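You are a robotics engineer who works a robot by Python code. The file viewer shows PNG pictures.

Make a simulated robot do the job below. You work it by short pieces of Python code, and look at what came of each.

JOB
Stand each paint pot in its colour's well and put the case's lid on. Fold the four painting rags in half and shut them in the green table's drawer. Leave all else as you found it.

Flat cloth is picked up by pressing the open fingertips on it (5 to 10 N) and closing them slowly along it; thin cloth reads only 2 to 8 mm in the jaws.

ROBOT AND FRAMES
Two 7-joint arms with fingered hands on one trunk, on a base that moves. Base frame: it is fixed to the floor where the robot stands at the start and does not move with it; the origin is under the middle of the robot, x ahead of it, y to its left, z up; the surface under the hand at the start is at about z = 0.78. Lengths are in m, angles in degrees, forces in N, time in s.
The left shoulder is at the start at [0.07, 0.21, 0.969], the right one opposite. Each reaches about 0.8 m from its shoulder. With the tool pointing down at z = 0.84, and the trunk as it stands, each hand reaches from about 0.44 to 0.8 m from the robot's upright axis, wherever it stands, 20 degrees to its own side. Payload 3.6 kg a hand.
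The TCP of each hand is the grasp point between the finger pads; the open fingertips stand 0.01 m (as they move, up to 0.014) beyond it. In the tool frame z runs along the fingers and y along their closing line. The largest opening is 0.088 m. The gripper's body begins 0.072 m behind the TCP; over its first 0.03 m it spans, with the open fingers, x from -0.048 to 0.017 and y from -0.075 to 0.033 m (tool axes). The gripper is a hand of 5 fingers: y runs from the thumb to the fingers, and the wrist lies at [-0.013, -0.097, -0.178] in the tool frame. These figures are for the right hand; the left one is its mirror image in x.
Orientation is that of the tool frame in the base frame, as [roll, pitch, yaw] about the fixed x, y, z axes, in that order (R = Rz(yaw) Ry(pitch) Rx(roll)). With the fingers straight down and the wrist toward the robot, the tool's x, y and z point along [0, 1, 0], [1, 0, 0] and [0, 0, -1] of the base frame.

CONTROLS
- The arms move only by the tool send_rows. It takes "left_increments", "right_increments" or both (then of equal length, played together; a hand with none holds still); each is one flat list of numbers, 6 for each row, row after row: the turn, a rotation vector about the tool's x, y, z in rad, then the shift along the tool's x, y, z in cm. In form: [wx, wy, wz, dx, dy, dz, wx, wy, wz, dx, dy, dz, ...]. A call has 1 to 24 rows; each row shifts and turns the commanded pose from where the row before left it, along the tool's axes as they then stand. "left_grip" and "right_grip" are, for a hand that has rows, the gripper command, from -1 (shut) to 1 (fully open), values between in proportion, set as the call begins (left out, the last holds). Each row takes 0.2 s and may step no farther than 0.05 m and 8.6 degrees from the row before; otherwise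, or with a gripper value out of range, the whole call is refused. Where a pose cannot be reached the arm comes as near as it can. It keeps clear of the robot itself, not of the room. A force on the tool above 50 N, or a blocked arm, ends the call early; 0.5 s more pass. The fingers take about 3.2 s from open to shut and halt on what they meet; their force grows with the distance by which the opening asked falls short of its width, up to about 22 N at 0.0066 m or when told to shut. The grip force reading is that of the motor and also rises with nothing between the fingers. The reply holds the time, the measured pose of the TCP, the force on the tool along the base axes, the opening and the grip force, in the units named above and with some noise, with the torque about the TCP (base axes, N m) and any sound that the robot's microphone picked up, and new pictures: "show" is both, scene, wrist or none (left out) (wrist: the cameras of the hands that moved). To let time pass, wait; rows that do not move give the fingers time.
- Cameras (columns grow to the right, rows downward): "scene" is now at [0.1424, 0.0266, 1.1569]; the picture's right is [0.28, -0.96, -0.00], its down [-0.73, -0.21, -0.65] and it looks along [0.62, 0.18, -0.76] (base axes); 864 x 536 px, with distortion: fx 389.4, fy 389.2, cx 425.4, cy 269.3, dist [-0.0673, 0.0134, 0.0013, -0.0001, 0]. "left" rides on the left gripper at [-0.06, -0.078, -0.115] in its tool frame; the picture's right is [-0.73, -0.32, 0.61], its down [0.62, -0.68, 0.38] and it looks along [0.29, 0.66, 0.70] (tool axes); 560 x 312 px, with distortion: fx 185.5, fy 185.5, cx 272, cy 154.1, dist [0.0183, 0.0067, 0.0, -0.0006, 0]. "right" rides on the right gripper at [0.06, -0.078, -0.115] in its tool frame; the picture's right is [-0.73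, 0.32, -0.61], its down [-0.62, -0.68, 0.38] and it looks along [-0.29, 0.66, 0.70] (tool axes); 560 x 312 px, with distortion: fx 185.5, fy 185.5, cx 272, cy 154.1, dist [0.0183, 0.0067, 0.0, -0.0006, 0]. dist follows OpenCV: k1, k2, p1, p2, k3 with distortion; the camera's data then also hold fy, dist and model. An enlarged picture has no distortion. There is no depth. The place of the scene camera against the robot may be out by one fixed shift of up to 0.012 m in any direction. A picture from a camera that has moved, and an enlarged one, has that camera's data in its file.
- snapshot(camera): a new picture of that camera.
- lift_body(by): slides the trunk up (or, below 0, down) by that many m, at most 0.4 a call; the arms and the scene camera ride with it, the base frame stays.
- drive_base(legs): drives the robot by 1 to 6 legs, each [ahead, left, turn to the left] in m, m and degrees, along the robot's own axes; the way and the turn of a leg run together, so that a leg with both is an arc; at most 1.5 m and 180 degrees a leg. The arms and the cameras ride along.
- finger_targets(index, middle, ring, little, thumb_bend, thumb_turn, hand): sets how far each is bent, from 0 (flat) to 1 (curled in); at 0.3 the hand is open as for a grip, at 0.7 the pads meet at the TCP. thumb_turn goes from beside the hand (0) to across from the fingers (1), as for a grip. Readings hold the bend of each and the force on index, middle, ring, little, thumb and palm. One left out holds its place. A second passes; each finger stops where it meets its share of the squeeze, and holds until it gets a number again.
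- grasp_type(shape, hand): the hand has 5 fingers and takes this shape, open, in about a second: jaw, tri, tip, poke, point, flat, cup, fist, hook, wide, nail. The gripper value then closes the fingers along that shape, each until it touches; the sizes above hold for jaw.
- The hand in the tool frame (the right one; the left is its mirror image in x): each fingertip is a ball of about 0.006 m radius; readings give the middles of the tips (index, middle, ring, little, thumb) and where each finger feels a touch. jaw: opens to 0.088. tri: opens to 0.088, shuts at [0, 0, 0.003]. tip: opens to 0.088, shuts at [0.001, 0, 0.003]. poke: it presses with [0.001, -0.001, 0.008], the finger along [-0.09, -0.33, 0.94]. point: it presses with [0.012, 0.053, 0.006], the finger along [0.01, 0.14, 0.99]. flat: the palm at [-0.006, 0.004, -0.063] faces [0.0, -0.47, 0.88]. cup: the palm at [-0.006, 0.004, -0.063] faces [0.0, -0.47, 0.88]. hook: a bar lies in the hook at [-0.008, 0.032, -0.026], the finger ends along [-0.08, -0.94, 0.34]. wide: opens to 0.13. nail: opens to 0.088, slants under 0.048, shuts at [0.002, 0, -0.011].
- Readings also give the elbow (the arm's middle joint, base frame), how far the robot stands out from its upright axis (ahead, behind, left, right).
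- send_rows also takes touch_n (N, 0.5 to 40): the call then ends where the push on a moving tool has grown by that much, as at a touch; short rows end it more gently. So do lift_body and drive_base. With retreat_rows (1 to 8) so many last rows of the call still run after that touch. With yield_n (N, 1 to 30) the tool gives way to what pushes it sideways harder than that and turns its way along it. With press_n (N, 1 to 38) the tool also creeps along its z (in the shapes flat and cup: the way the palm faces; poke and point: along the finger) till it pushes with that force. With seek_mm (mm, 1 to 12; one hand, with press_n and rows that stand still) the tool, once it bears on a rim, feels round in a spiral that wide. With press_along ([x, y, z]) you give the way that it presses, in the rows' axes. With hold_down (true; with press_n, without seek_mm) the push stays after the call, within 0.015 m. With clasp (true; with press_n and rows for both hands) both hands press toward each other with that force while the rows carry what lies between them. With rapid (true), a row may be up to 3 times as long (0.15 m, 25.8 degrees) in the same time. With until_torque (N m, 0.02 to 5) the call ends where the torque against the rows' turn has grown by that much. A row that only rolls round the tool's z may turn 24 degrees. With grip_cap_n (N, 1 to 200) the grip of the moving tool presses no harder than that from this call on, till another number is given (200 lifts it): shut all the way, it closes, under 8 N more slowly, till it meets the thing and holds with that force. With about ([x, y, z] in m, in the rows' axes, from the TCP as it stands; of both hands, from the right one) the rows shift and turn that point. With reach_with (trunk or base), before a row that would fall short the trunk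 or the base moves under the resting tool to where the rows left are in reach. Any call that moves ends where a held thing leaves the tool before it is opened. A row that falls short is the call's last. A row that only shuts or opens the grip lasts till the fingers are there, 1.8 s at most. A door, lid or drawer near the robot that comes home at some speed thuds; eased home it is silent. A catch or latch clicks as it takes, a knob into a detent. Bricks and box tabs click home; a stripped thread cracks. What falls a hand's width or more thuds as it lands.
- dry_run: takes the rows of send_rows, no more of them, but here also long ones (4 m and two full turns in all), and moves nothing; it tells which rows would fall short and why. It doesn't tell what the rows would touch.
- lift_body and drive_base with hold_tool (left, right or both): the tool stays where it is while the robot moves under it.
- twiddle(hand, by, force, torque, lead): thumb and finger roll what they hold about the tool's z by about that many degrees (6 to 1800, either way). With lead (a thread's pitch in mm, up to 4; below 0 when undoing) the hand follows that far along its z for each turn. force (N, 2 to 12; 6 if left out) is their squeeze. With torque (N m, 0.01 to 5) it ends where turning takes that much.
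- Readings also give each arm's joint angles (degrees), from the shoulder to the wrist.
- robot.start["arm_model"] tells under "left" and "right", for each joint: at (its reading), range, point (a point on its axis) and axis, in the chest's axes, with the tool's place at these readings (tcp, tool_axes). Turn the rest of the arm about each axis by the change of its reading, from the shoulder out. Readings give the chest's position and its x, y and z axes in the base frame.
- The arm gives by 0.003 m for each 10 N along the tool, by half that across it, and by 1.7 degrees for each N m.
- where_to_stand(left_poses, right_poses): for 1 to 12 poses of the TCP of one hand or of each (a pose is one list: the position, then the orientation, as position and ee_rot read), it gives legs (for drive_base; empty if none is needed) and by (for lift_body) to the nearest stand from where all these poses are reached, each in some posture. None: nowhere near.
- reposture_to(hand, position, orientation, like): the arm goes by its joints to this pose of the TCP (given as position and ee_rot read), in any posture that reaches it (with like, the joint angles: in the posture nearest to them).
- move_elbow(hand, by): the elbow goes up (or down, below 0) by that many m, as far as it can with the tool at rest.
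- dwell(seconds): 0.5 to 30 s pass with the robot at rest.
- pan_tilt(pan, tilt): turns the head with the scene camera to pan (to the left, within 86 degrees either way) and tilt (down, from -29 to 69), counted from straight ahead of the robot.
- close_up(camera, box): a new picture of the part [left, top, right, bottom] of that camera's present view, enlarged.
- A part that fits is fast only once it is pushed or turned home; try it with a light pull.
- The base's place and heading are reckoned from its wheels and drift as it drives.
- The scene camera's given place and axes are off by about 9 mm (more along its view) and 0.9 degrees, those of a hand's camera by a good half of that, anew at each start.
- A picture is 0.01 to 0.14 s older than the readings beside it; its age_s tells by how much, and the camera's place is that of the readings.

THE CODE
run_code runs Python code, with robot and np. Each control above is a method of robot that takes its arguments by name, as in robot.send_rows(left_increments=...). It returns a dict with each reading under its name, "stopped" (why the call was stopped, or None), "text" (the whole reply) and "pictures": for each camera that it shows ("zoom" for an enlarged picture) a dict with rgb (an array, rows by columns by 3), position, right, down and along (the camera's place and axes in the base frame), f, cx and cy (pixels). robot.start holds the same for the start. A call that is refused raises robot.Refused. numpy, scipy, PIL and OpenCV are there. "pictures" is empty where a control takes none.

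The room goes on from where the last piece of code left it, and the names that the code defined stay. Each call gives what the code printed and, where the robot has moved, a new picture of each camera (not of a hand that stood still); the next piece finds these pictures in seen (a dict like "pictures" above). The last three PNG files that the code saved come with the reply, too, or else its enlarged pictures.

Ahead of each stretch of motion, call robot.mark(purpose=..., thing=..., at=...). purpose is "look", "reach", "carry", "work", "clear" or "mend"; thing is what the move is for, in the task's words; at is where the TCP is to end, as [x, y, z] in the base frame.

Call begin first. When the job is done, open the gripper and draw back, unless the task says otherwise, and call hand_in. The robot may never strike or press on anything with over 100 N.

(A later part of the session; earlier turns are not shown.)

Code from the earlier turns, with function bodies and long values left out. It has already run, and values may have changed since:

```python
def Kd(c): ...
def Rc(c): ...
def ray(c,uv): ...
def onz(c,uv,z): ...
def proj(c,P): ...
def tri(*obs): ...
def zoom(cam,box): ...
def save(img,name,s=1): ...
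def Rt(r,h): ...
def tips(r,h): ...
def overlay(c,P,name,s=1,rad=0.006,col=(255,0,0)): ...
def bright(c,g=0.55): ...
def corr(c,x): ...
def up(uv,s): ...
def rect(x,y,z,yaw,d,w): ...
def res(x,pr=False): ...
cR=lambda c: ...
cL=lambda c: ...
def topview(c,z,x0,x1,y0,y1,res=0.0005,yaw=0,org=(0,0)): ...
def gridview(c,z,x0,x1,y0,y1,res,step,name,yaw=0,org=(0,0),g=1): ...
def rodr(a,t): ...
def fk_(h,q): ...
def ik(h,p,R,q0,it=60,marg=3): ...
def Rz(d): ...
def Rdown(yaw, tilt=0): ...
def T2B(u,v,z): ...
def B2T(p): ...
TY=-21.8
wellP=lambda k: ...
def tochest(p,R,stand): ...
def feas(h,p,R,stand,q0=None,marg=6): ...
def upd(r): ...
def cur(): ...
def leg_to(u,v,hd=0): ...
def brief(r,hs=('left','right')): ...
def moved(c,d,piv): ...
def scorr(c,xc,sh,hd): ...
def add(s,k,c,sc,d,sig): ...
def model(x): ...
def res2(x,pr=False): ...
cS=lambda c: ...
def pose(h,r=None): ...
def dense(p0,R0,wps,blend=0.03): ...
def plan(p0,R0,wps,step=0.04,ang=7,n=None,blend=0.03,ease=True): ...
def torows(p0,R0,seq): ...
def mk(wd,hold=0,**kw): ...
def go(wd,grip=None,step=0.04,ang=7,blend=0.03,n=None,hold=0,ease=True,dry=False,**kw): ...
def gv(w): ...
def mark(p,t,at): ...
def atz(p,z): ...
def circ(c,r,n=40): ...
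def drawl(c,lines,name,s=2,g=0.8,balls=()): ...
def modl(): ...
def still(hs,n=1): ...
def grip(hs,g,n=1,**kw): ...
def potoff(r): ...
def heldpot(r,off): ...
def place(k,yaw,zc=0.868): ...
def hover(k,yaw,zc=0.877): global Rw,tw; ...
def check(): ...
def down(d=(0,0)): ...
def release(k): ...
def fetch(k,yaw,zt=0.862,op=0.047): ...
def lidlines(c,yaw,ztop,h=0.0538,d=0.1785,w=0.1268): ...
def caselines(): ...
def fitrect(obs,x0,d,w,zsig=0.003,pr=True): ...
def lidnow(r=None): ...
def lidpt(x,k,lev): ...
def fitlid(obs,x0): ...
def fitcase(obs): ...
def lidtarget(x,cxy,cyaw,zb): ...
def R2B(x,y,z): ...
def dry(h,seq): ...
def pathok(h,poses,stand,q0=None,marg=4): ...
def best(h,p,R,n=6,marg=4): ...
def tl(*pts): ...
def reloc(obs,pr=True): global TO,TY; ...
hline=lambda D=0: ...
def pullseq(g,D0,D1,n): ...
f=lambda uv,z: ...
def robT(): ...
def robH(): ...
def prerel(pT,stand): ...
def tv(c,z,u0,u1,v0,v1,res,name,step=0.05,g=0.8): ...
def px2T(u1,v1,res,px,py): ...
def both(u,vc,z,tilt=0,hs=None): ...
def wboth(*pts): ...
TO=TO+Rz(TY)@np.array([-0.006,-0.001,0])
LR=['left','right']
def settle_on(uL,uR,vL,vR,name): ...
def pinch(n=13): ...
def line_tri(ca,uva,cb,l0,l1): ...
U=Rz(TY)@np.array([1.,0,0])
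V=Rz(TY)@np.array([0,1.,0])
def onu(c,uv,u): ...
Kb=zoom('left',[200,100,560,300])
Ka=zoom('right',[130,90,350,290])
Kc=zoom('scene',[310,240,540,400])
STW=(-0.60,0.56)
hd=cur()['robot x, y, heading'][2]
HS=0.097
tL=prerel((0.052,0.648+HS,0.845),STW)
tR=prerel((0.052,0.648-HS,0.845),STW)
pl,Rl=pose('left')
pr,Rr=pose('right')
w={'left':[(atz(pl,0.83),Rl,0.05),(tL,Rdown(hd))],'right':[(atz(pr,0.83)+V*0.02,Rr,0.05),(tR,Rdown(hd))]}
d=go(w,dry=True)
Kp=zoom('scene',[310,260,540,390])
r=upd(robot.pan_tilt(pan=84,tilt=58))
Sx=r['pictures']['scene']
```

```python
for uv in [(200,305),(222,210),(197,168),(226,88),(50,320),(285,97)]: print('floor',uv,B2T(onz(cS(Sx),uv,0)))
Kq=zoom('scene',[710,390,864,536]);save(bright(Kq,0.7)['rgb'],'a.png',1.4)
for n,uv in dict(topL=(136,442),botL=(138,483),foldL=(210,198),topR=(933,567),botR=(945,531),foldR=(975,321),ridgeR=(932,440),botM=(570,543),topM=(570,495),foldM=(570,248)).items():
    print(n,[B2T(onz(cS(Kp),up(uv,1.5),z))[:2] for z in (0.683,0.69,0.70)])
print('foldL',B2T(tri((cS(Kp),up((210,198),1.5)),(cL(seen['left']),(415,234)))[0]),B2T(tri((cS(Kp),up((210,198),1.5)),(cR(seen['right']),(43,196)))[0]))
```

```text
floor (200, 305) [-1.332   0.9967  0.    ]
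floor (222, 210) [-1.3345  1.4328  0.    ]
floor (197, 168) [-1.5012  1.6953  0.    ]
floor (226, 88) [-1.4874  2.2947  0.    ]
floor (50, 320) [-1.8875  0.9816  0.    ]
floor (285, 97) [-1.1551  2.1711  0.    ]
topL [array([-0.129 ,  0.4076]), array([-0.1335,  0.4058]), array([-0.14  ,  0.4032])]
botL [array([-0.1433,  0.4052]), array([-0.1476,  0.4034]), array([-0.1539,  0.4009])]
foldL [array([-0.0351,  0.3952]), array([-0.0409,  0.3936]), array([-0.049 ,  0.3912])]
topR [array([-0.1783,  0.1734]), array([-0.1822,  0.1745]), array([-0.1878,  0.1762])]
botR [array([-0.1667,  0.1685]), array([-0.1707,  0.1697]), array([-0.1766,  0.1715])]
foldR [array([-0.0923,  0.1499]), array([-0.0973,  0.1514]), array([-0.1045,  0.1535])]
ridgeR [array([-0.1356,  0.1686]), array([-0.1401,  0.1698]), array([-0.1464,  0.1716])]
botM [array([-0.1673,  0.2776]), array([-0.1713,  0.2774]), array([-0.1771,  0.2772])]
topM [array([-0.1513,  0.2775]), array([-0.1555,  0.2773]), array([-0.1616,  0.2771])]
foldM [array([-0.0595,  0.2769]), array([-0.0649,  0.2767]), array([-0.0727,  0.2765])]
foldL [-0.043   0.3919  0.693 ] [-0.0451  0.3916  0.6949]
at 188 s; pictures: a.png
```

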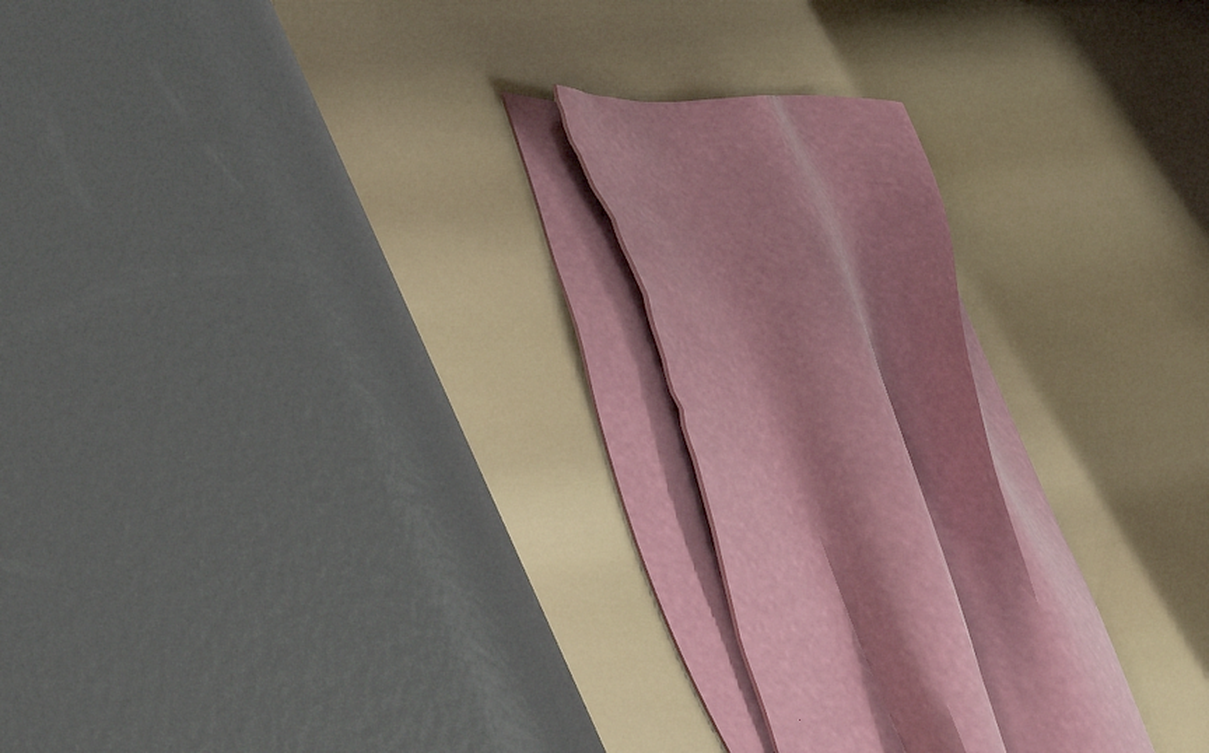

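```python
upd(robot.pan_tilt(pan=0,tilt=49))
Rs=Rdown(TY-4,-7);tL=T2B(-0.127-0.012,0.372,0.699);tR=T2B(-0.153-0.012,0.197,0.698)
pl,Rl=pose('left');pr,Rr=pose('right');mark('mend','pink painting rag',tL-U*0.04)
w={'left':[(T2B(-0.10,0.39,0.80),Rl,0.05),(tL+[0,0,0.04],Rs,0.02),(tL,Rs)],'right':[(T2B(-0.12,0.215,0.81),Rr,0.05),(tR+[0,0,0.04],Rs,0.02),(tR,Rs)]}
w2={h:w[h]+[(w[h][-1][0]-U*0.04,Rs)] for h in LR}
d=go(w2,dry=True);assert d.startswith('every'),d
r=go(w,grip=gv(0.014),step=0.03);brief(r)
Ka=zoom('right',[130,90,350,290]);save(bright(Ka,0.6)['rgb'],'a.png',2)
Kb=zoom('left',[200,90,420,290]);save(bright(Kb,0.6)['rgb'],'b.png',2)
```

```text
t 192.3 stopped None base [-0.0216, 0.3574, -21.3] chest [-0.0184, 0.3587, 1.05]
  left T [-0.1398  0.3713  0.6996] rot [-173.0, 0.2, 64.3] F [0.4, 0.2, 0.5] w 0.0137 g 0.1 ff [0.1, 0.0, 0.0, 0.0, 0.1, 0.0] q [93.3, 33.1, -125.0, 108.6, 44.8, -54.0, 93.9]
  right T [-0.1654  0.1957  0.6985] rot [-172.9, 0.2, 64.6] F [0.5, 0.2, 0.7] w 0.0134 g 0.2 ff [0.0, 0.0, 0.0, 0.0, 0.1, 0.1] q [92.6, 25.0, -124.4, 111.0, -134.5, 64.1, -71.0]
at 192 s; pictures: scene, right, left, a.png, b.png
```

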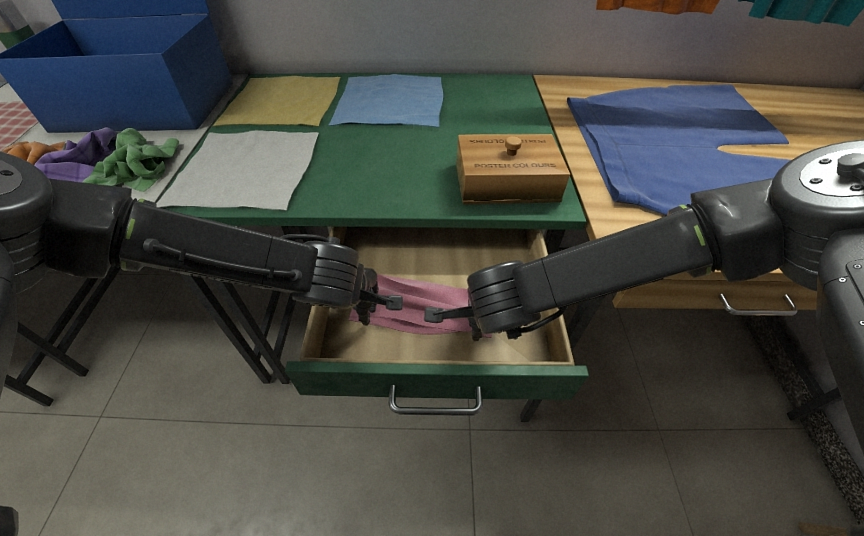

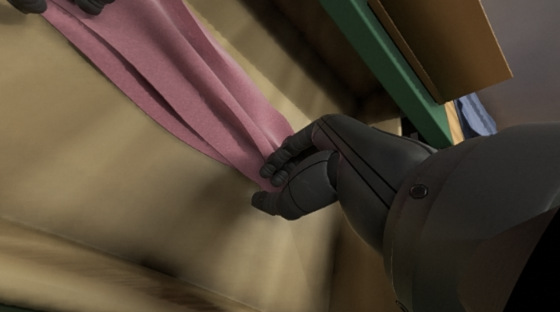

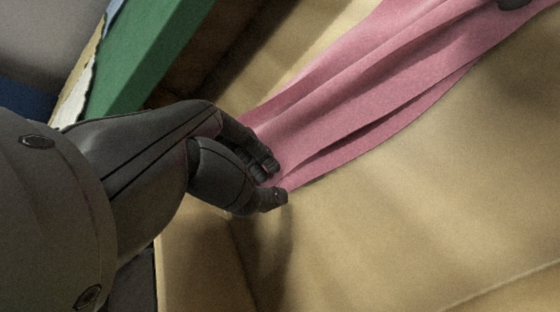

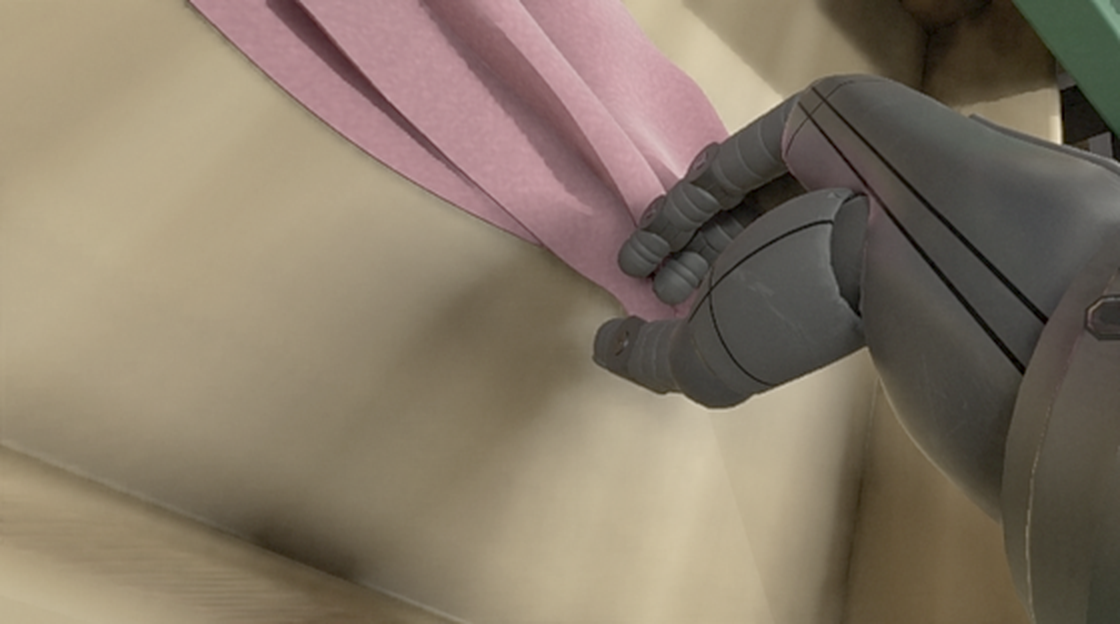

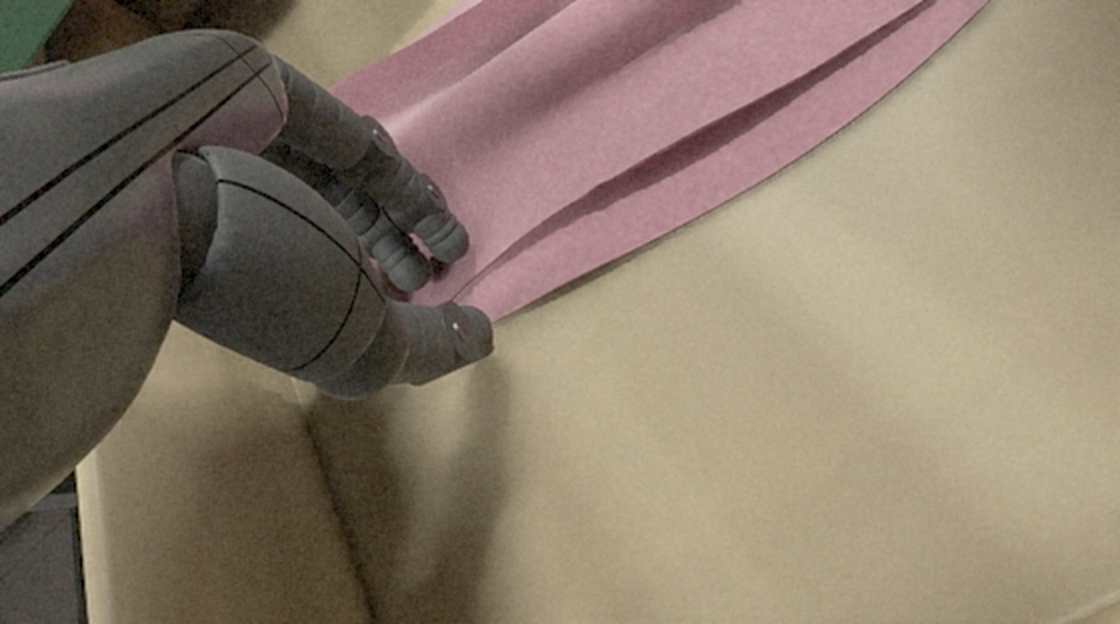

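```python
a_={}
for h,dv in (('left',0.002),('right',-0.004)):
    p,R=pose(h);a_[h+'_increments']=torows(p,R,[(p-[0,0,0.002],R)]*4+[(p-[0,0,0.002]-U*0.03*k/5+V*dv*k/5,R) for k in range(1,6)])
r=upd(robot.send_rows(**a_,press_n=3));brief(r)
Ka=zoom('right',[60,20,350,290]);save(bright(Ka,0.6)['rgb'],'a.png',2)
Kb=zoom('left',[200,20,500,290]);save(bright(Kb,0.6)['rgb'],'b.png',2)
Kc=zoom('scene',[320,250,550,390]);save(bright(Kc,0.7)['rgb'],'c.png',1.5)
```

```text
t 194.8 stopped None base [-0.0216, 0.3574, -21.3] chest [-0.0186, 0.3587, 1.05]
  left T [-0.1702  0.3734  0.6975] rot [-173.0, 0.2, 64.3] F [0.8, 0.0, 1.0] w 0.0141 g 0.1 ff [0.0, 0.0, 0.0, 0.0, 0.1, 0.0] q [92.1, 35.6, -124.9, 115.2, 40.3, -57.9, 97.8]
  right T [-0.1953  0.1916  0.6974] rot [-172.9, 0.2, 64.5] F [1.3, -0.2, 0.6] w 0.0134 g 0.0 ff [0.0, 0.1, 0.1, 0.0, 0.1, 0.0] q [92.0, 26.5, -125.1, 117.2, -137.8, 67.8, -66.7]
at 195 s; pictures: scene, right, left, a.png, b.png, c.png
```

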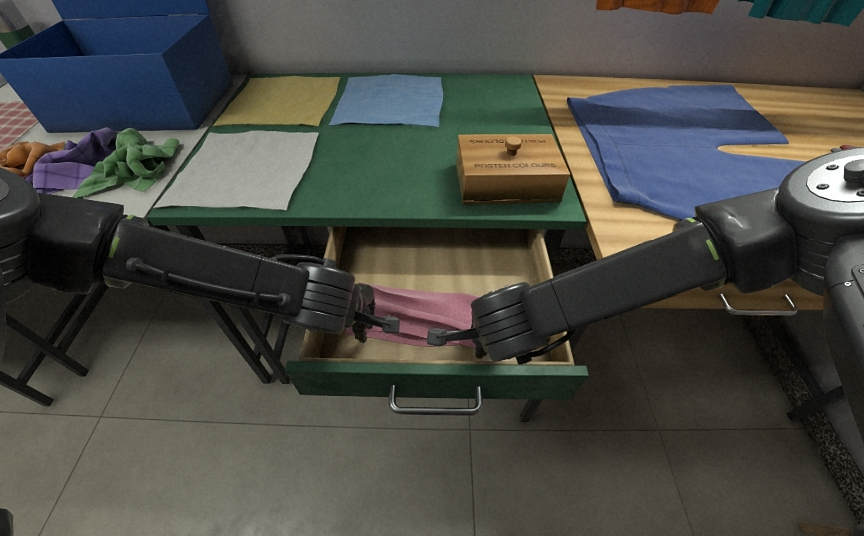

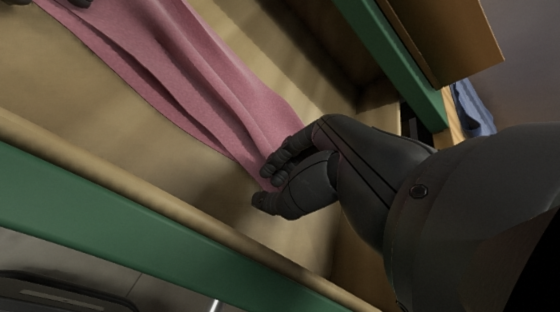

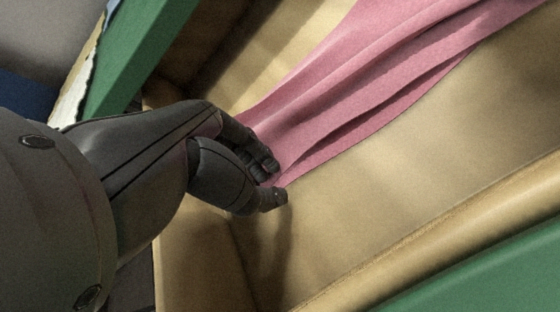

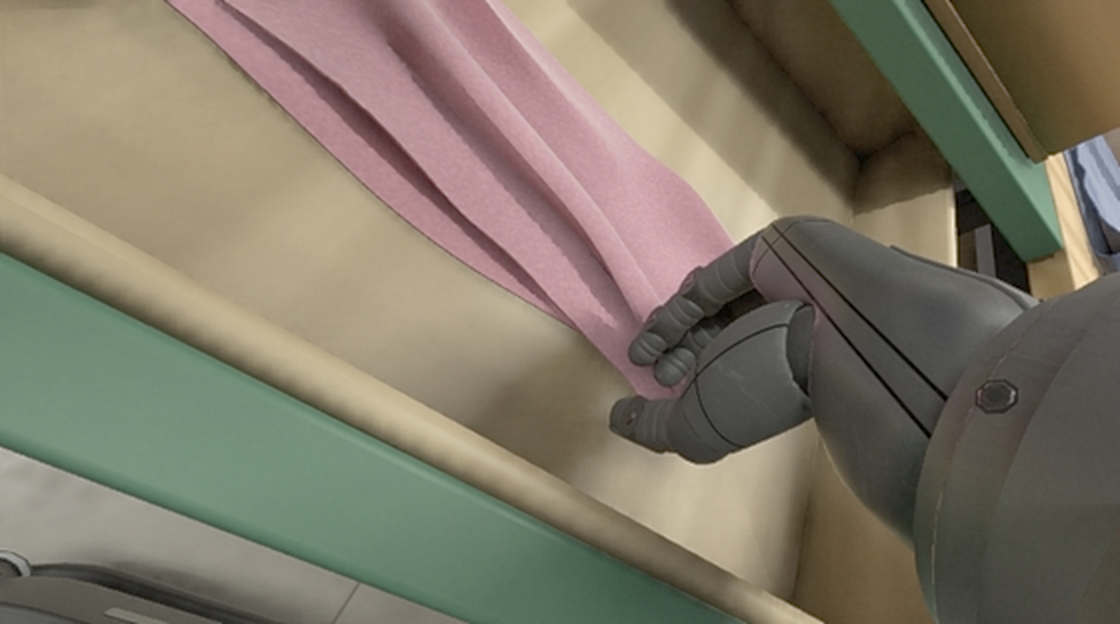

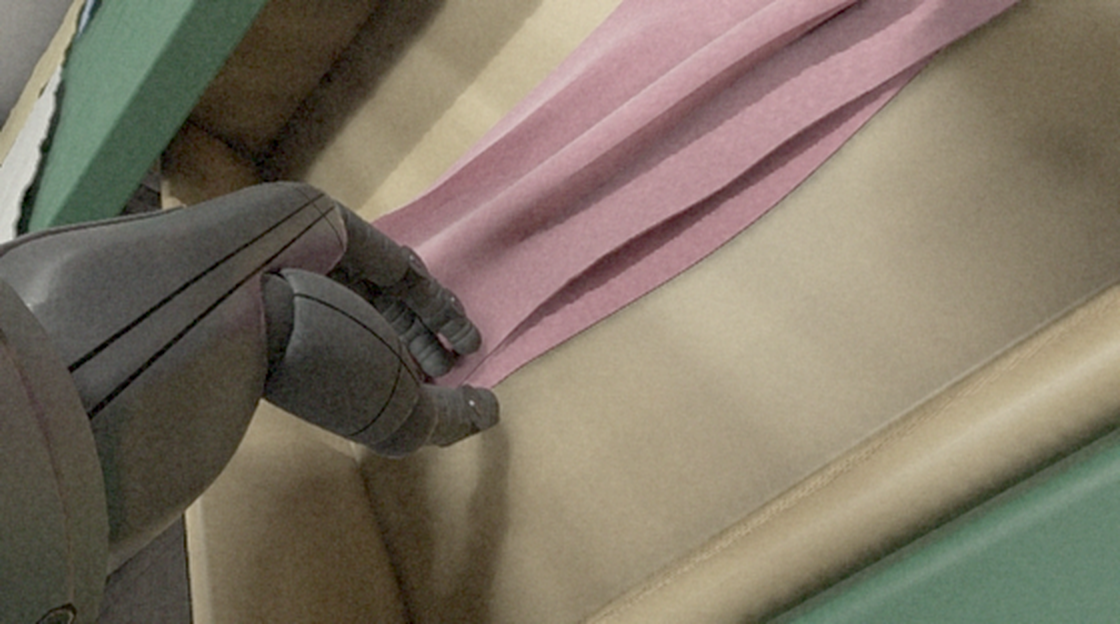

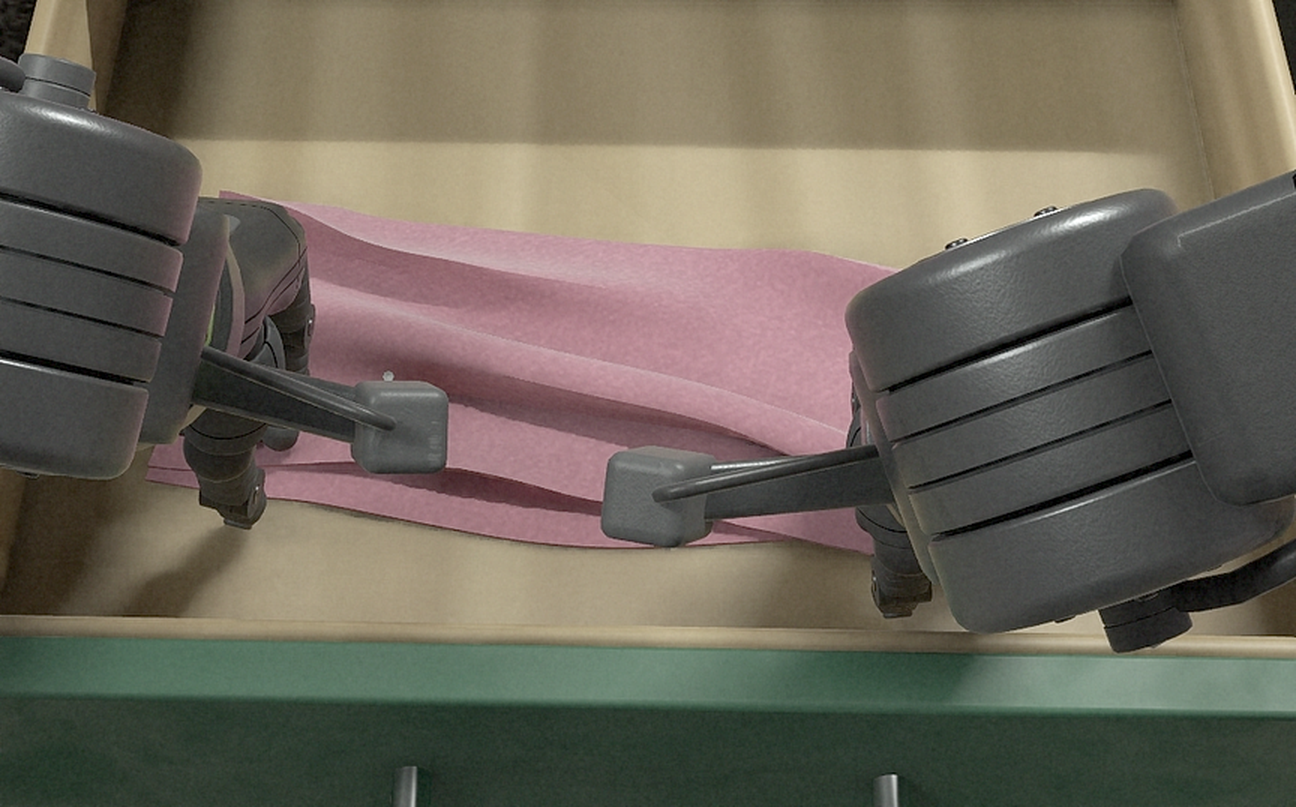

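```python
for n,uv,z in [('foldL',(220,192),0.693),('edgeL',(147,480),0.684),('foldM',(560,238),0.693),('edgeM',(600,546),0.683),('topM',(600,497),0.692),('foldR',(800,250),0.693),('foldR2',(880,268),0.693),('edgeR',(860,553),0.686)]:
    print(n,B2T(onz(cS(Kc),up(uv,1.5),z)))
def lt(a,b,c,d,e): return B2T(line_tri(a,b,c,d,e))
print('ridge',lt(cS(Kc),up((600,362),1.5),cR(Ka),up((440,10),2),up((590,215),2)),'fold',lt(cS(Kc),up((800,250),1.5),cR(Ka),up((630,148),2),up((700,190),2)))
```

```text
foldL [-0.0717  0.396   0.693 ]
edgeL [-0.1712  0.4055  0.684 ]
foldM [-0.0878  0.2876  0.693 ]
edgeM [-0.1895  0.2733  0.683 ]
topM [-0.1788  0.2735  0.692 ]
foldR [-0.091   0.2129  0.693 ]
foldR2 [-0.0974  0.1885  0.693 ]
edgeR [-0.1919  0.1996  0.686 ]
ridge [-0.1318  0.2743  0.6902] fold [-0.0904  0.2128  0.6923]
at 195 s; pictures: none, as the robot has not moved
```

```python
STW=(-0.60,0.56);hd=cur()['robot x, y, heading'][2];HS=0.097
tL=prerel((0.045,0.648+HS,0.855),STW);tR=prerel((0.045,0.648-HS,0.855),STW)
pl,Rl=pose('left');pr,Rr=pose('right');mark('reach','white painting rag',T2B(0.055,0.648+HS,0.793))
w={'left':[(pl+[0,0,0.03],Rl,0.01),(atz(pl,0.83)+U*0.02,Rl,0.05),(tL,Rdown(hd))],'right':[(pr+[0,0,0.03],Rr,0.01),(atz(pr,0.83)+V*0.02+U*0.03,Rr,0.05),(tR,Rdown(hd))]}
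d=go(w,dry=True);assert d.startswith('every'),d
r=go(w,grip=gv(0.05),step=0.035);brief(r)
Kp=zoom('scene',[320,250,550,390]);save(bright(Kp,0.7)['rgb'],'b.png',1.5)
upd(robot.drive_base(legs=[leg_to(*STW)]));brief(cur())
K1=zoom('scene',[200,60,700,370]);tv(cS(K1),0.781,-0.06,0.62,0.1,0.95,0.0008,'a.png')
```

```text
t 197.5 stopped None base [-0.0216, 0.3574, -21.3] chest [-0.0178, 0.359, 1.0493]
  left T [0.0075 0.4485 0.8541] rot [-179.9, -0.2, 68.8] F [0.2, 0.1, 0.4] w 0.0498 g 0.0 ff [0.0, 0.0, 0.0, 0.0, 0.0, 0.0] q [105.8, 36.8, -117.0, 86.4, 70.8, -50.9, 60.8]
  right T [0.0079 0.2543 0.8553] rot [179.9, 0.1, 68.8] F [0.1, 0.3, 0.0] w 0.0498 g 0.1 ff [0.0, 0.0, 0.1, 0.1, 0.1, 0.0] q [102.2, 12.2, -112.3, 74.8, -109.7, 58.7, -106.9]
t 199.4 stopped None base [0.1178, 0.6174, -21.5] chest [0.1243, 0.6205, 1.0493]
  left T [0.0445 0.7379 0.8541] rot [-179.9, 0.2, 68.5] F [0.3, 0.4, 0.2] w 0.0498 g 0.0 ff [0.0, 0.0, 0.0, 0.1, 0.1, 0.0] q [105.8, 36.6, -116.9, 86.4, 70.9, -51.0, 61.0]
  right T [0.0436 0.5437 0.8552] rot [179.8, 0.2, 68.4] F [0.4, 0.1, 0.3] w 0.0498 g 0.1 ff [0.0, 0.0, 0.0, 0.1, 0.1, 0.1] q [102.3, 12.5, -112.3, 75.2, -109.9, 58.6, -106.7]
at 199 s; pictures: scene, right, left, b.png, a.png
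```

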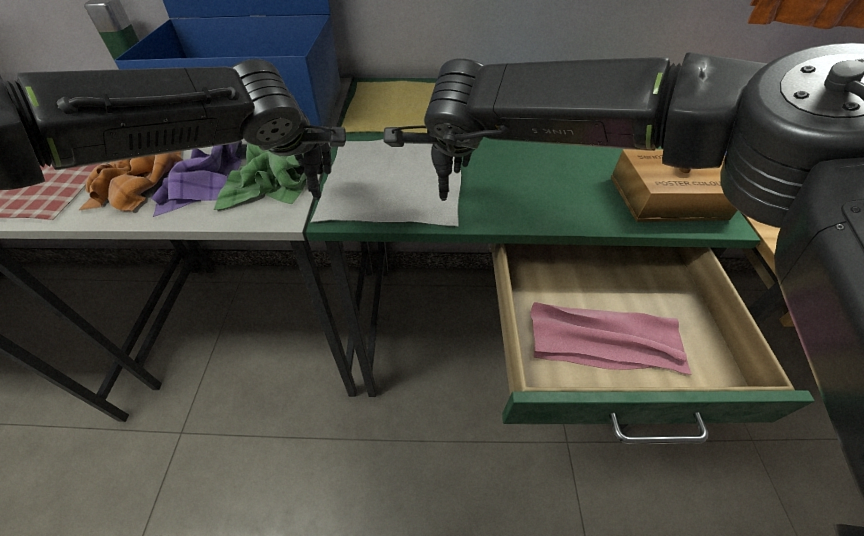

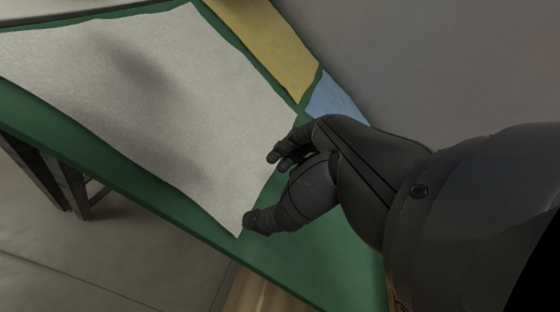

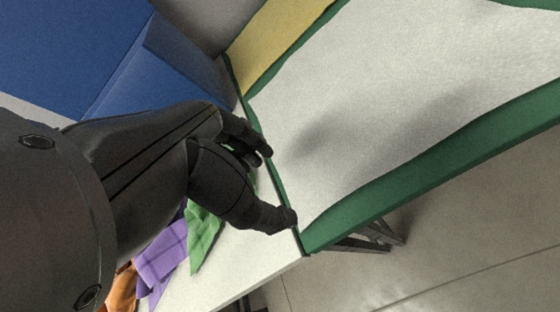

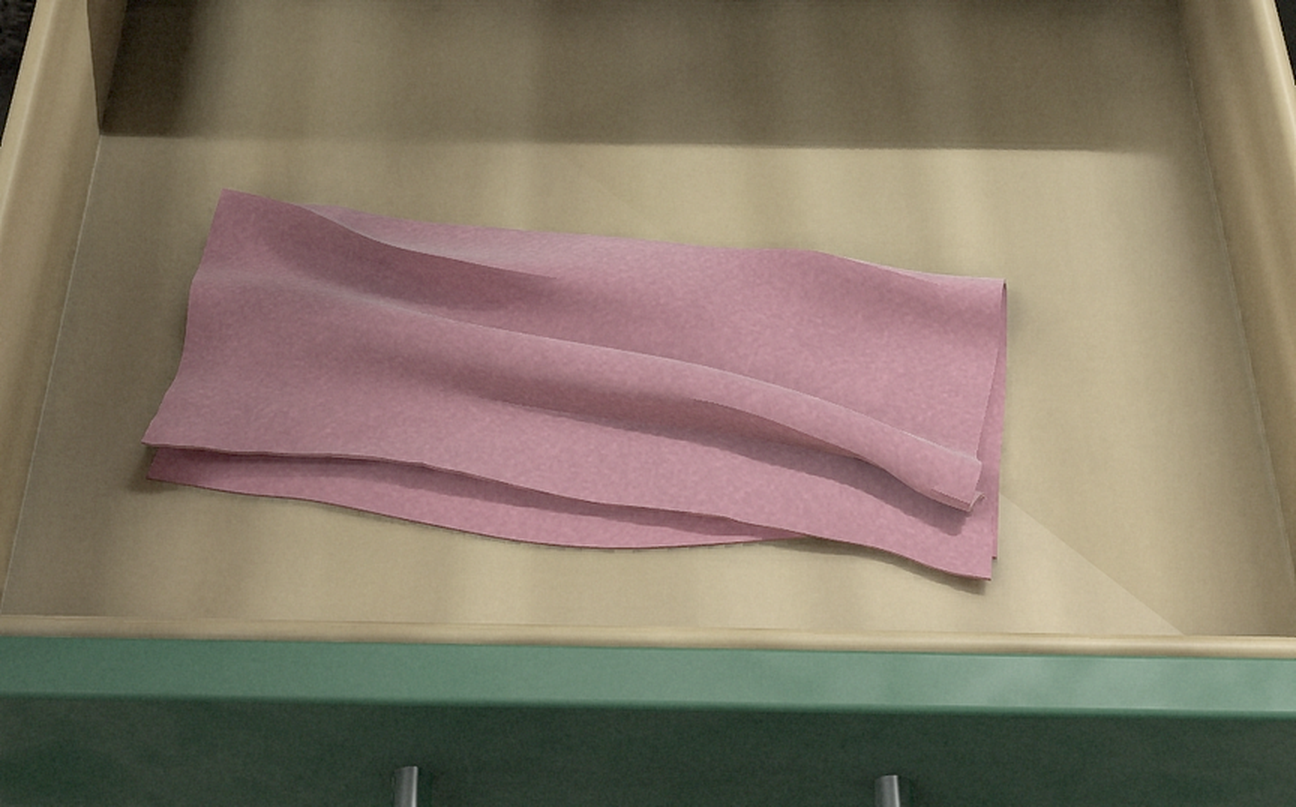

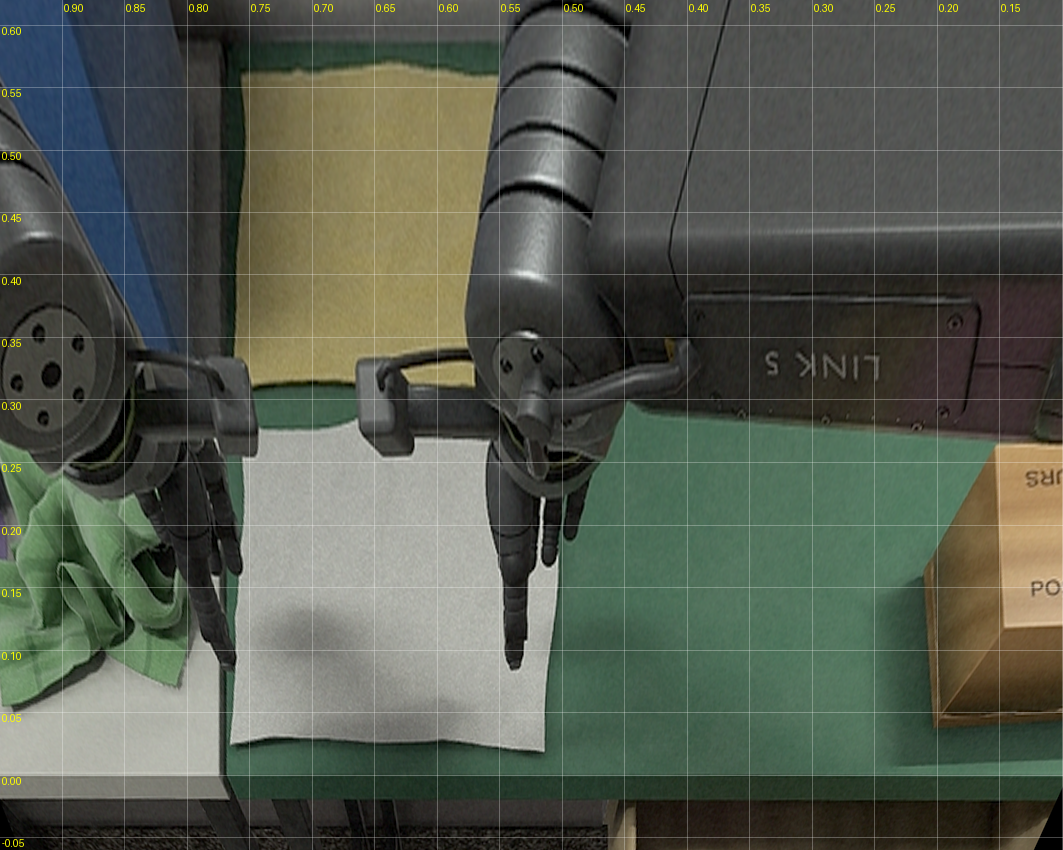

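```python
TO=TO+Rz(TY)@np.array([0.003,-0.011,0])
print(B2T(onz(cR(seen['right']),(237,238),0.781)),B2T(onz(cL(seen['left']),(299,234),0.781)),B2T(onz(cL(seen['left']),(544,59),0.781)))
def edgepinch(uL,vL,uR,vR,name):
    tL=T2B(uL,vL,0.7925);tR=T2B(uR,vR,0.7925);mark('reach',name+' painting rag',tL)
    w={'left':[(tL+[0,0,0.022],Rdown(TY),0.02),(tL,Rdown(TY))],'right':[(tR+[0,0,0.022],Rdown(TY),0.02),(tR,Rdown(TY))]}
    d=go(w,dry=True);assert d.startswith('every'),d
    r=go(w,step=0.025)
    mark('work',name+' painting rag',tL-[0,0,0.003])
    r=upd(robot.send_rows(**still(LR,5),press_n=6));brief(r)
    r=upd(robot.send_rows(**still(LR,2),left_grip=gv(0.015),right_grip=gv(0.015),press_n=6));brief(r);print(r['left_fingertips'],r['right_fingertips'])
def pinchpics():
    global Ka,Kb
    Ka=zoom('right',[170,110,350,270]);Kb=zoom('left',[200,110,380,270])
    save(np.vstack([bright(Ka,0.6)['rgb'],bright(Kb,0.6)['rgb']]),'a.png',1.8)
def scenezoom(P,hw,hh,name='b.png',s=1.5,g=0.7):
    uv=proj(cS(robot.snapshot(camera='scene')['pictures']['scene']),P)[0];x,y=int(uv[0]),int(uv[1])
    K=zoom('scene',[max(0,x-hw),max(0,y-hh),min(864,x+hw),min(536,y+hh)]);save(bright(K,g)['rgb'],name,s);return K
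edgepinch(0.059,0.743,0.055,0.555,'white');pinchpics();Kc=scenezoom(T2B(0.08,0.648,0.79),100,60)
```

```text
[0.0155 0.5247 0.781 ] [0.0196 0.779  0.781 ] [0.0349 0.5544 0.781 ]
t 201.9 stopped None base [0.1178, 0.6174, -21.5] chest [0.1213, 0.6174, 1.0495]
  left T [0.0587 0.7414 0.7909] rot [180.0, 0.0, 68.5] F [0.7, -0.3, 7.3] w 0.0498 g 0.1 ff [0.0, 0.0, 0.0, 0.1, 0.0, 0.0] q [96.9, 32.5, -116.7, 78.2, 66.1, -45.4, 62.3]
  right T [0.0548 0.5533 0.7903] rot [179.8, 0.0, 68.4] F [1.2, 0.0, 6.8] w 0.0502 g 0.2 ff [0.0, 0.1, 0.0, 0.0, 0.0, 0.1] q [94.6, 8.9, -114.8, 67.0, -114.0, 52.9, -106.4]
t 203.5 stopped stopped in row 1 (right hand): the held thing left the tool; the commanded pose is now the measured one base [0.1178, 0.6174, -21.5] chest [0.1226, 0.617, 1.0492]
  left T [0.0601 0.7421 0.7909] rot [-179.9, 0.0, 68.6] F [0.3, -0.1, 0.3] w 0.0149 g 20.5 ff [0.0, 0.1, 0.0, 0.0, 0.0, 0.1] q [97.0, 32.5, -116.6, 78.1, 66.4, -45.5, 61.9]
  right T [0.0558 0.5535 0.789 ] rot [179.8, 0.1, 68.4] F [0.8, -0.9, 1.5] w 0.0139 g 19.9 ff [0.0, 0.1, 0.1, 0.1, 0.0, 0.1] q [94.6, 8.8, -114.8, 67.0, -114.0, 52.9, -106.4]
[[-0.0055, 0.0072, 0.0018], [0.0097, 0.0151, 0.0005], [0.0233, 0.0114, -0.0001], [0.0361, 0.014, -0.0102], [-0.0005, -0.0017, -0.002]] [[0.0047, 0.0061, 0.0008], [-0.0095, 0.0132, 0.0012], [-0.023, 0.009, 0.0002], [-0.0361, 0.0123, -0.0101], [0.0013, -0.0029, -0.0008]]
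at 204 s; pictures: scene, right, left, a.png, b.png
```

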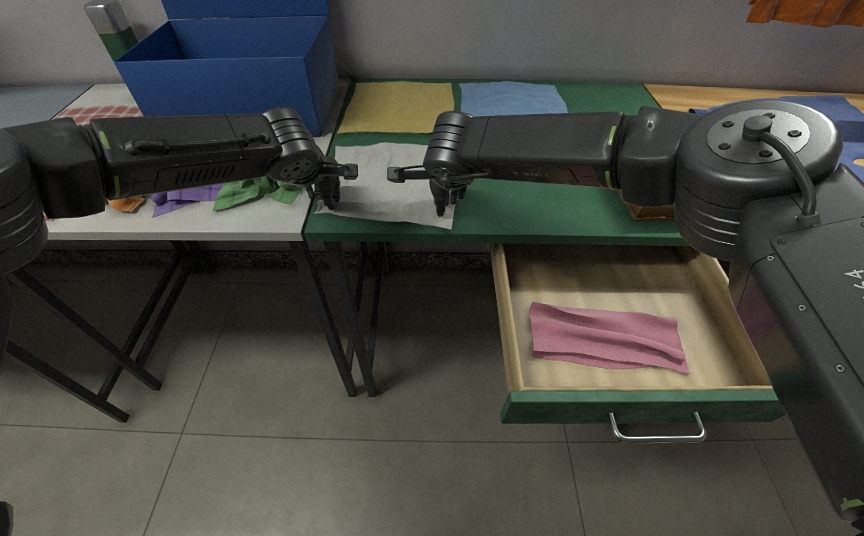

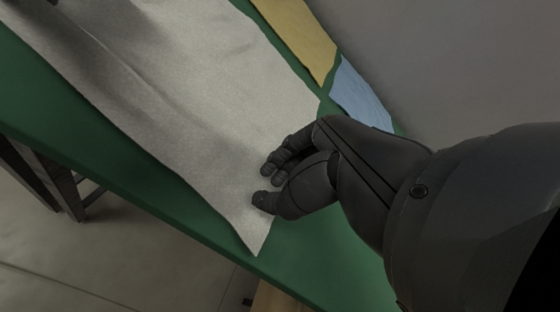

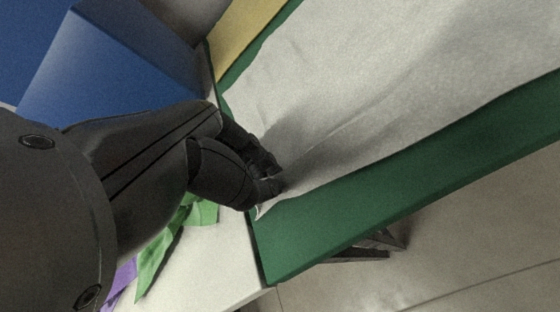

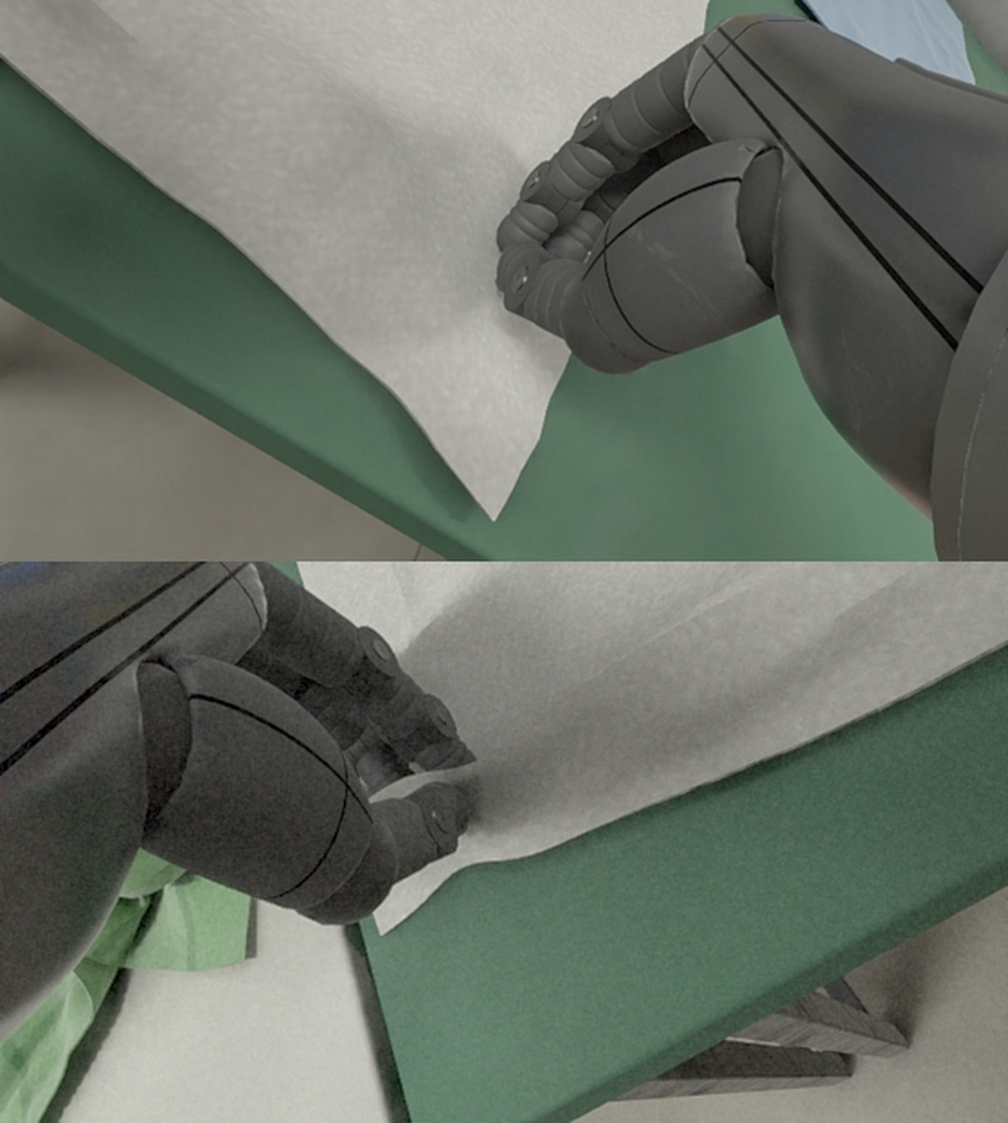

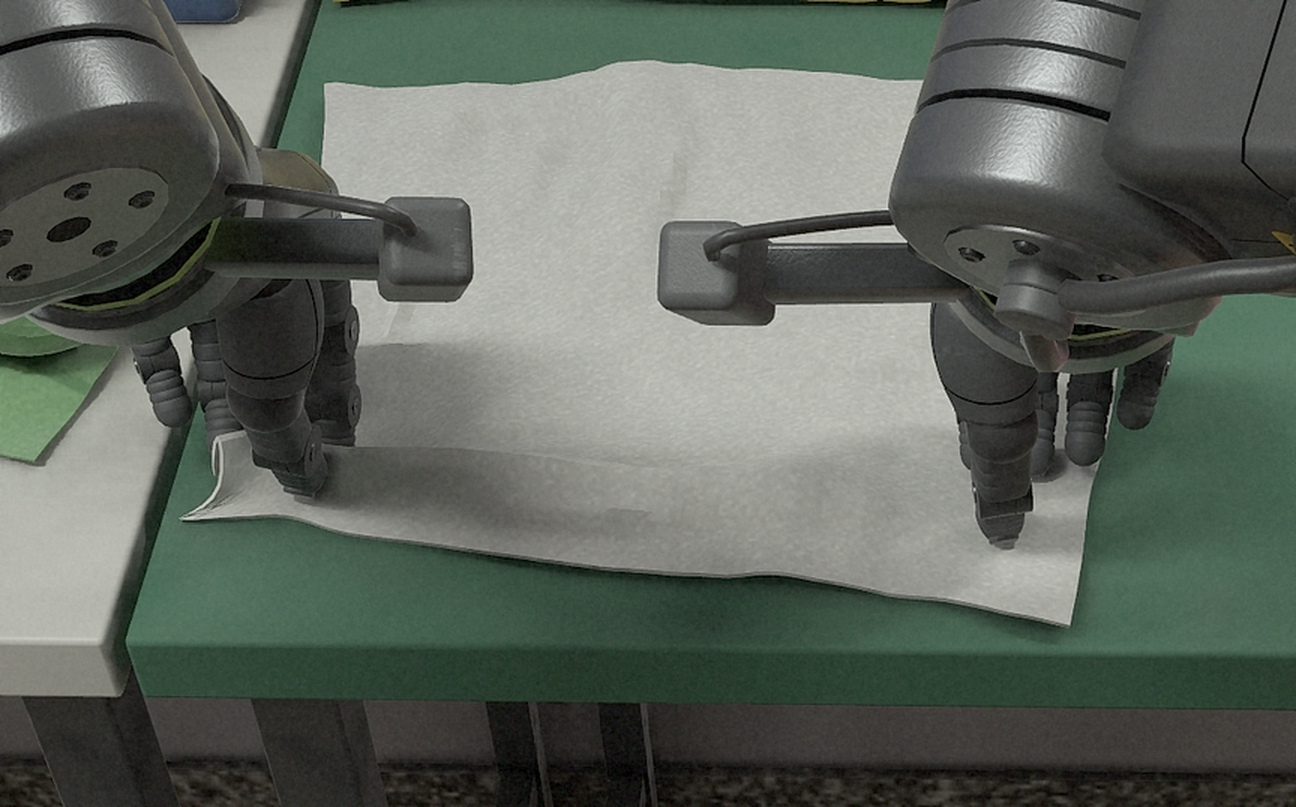

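```python
for uv in [(1071,626),(1000,612),(940,598),(181,519),(300,520)]: print(B2T(onz(cS(Kc),up(uv,1.5),0.782)))
pr,Rr=pose('right');Rt2=Rdown(TY,2.0);t=T2B(0.060,0.562,0.7935);mark('mend','white painting rag',t)
r=go({'right':[(pr+[0,0,0.014],Rr)]},n=2)
r=go({'right':[(t+[0,0,0.012],Rt2)]},grip=gv(0.066),n=3);r=grip(['right'],gv(0.066));brief(r)
Kc=scenezoom(T2B(0.08,0.648,0.79),100,60);pinchpics()
```

```text
[0.0059 0.5347 0.782 ]
[0.0109 0.5531 0.782 ]
[0.0159 0.5688 0.782 ]
[0.0438 0.7744 0.782 ]
[0.0439 0.7421 0.782 ]
t 206.7 stopped None base [0.1178, 0.6174, -21.5] chest [0.1228, 0.617, 1.0493]
  left T [0.0598 0.7415 0.7914] rot [-179.9, 0.0, 68.5] F [0.6, 0.2, 1.2] w 0.0063 g 0.7 ff [0.1, 0.0, 0.1, 0.1, 0.0, 0.0] q [97.1, 32.5, -116.6, 78.3, 66.3, -45.6, 62.1]
  right T [0.0601 0.5615 0.8058] rot [177.9, 0.1, 68.4] F [-0.2, 0.1, -0.2] w 0.0693 g 0.0 ff [0.1, 0.1, 0.0, 0.0, 0.0, 0.0] q [96.1, 8.1, -114.4, 67.3, -115.0, 53.6, -105.2]
at 207 s; pictures: scene, right, b.png, a.png
```

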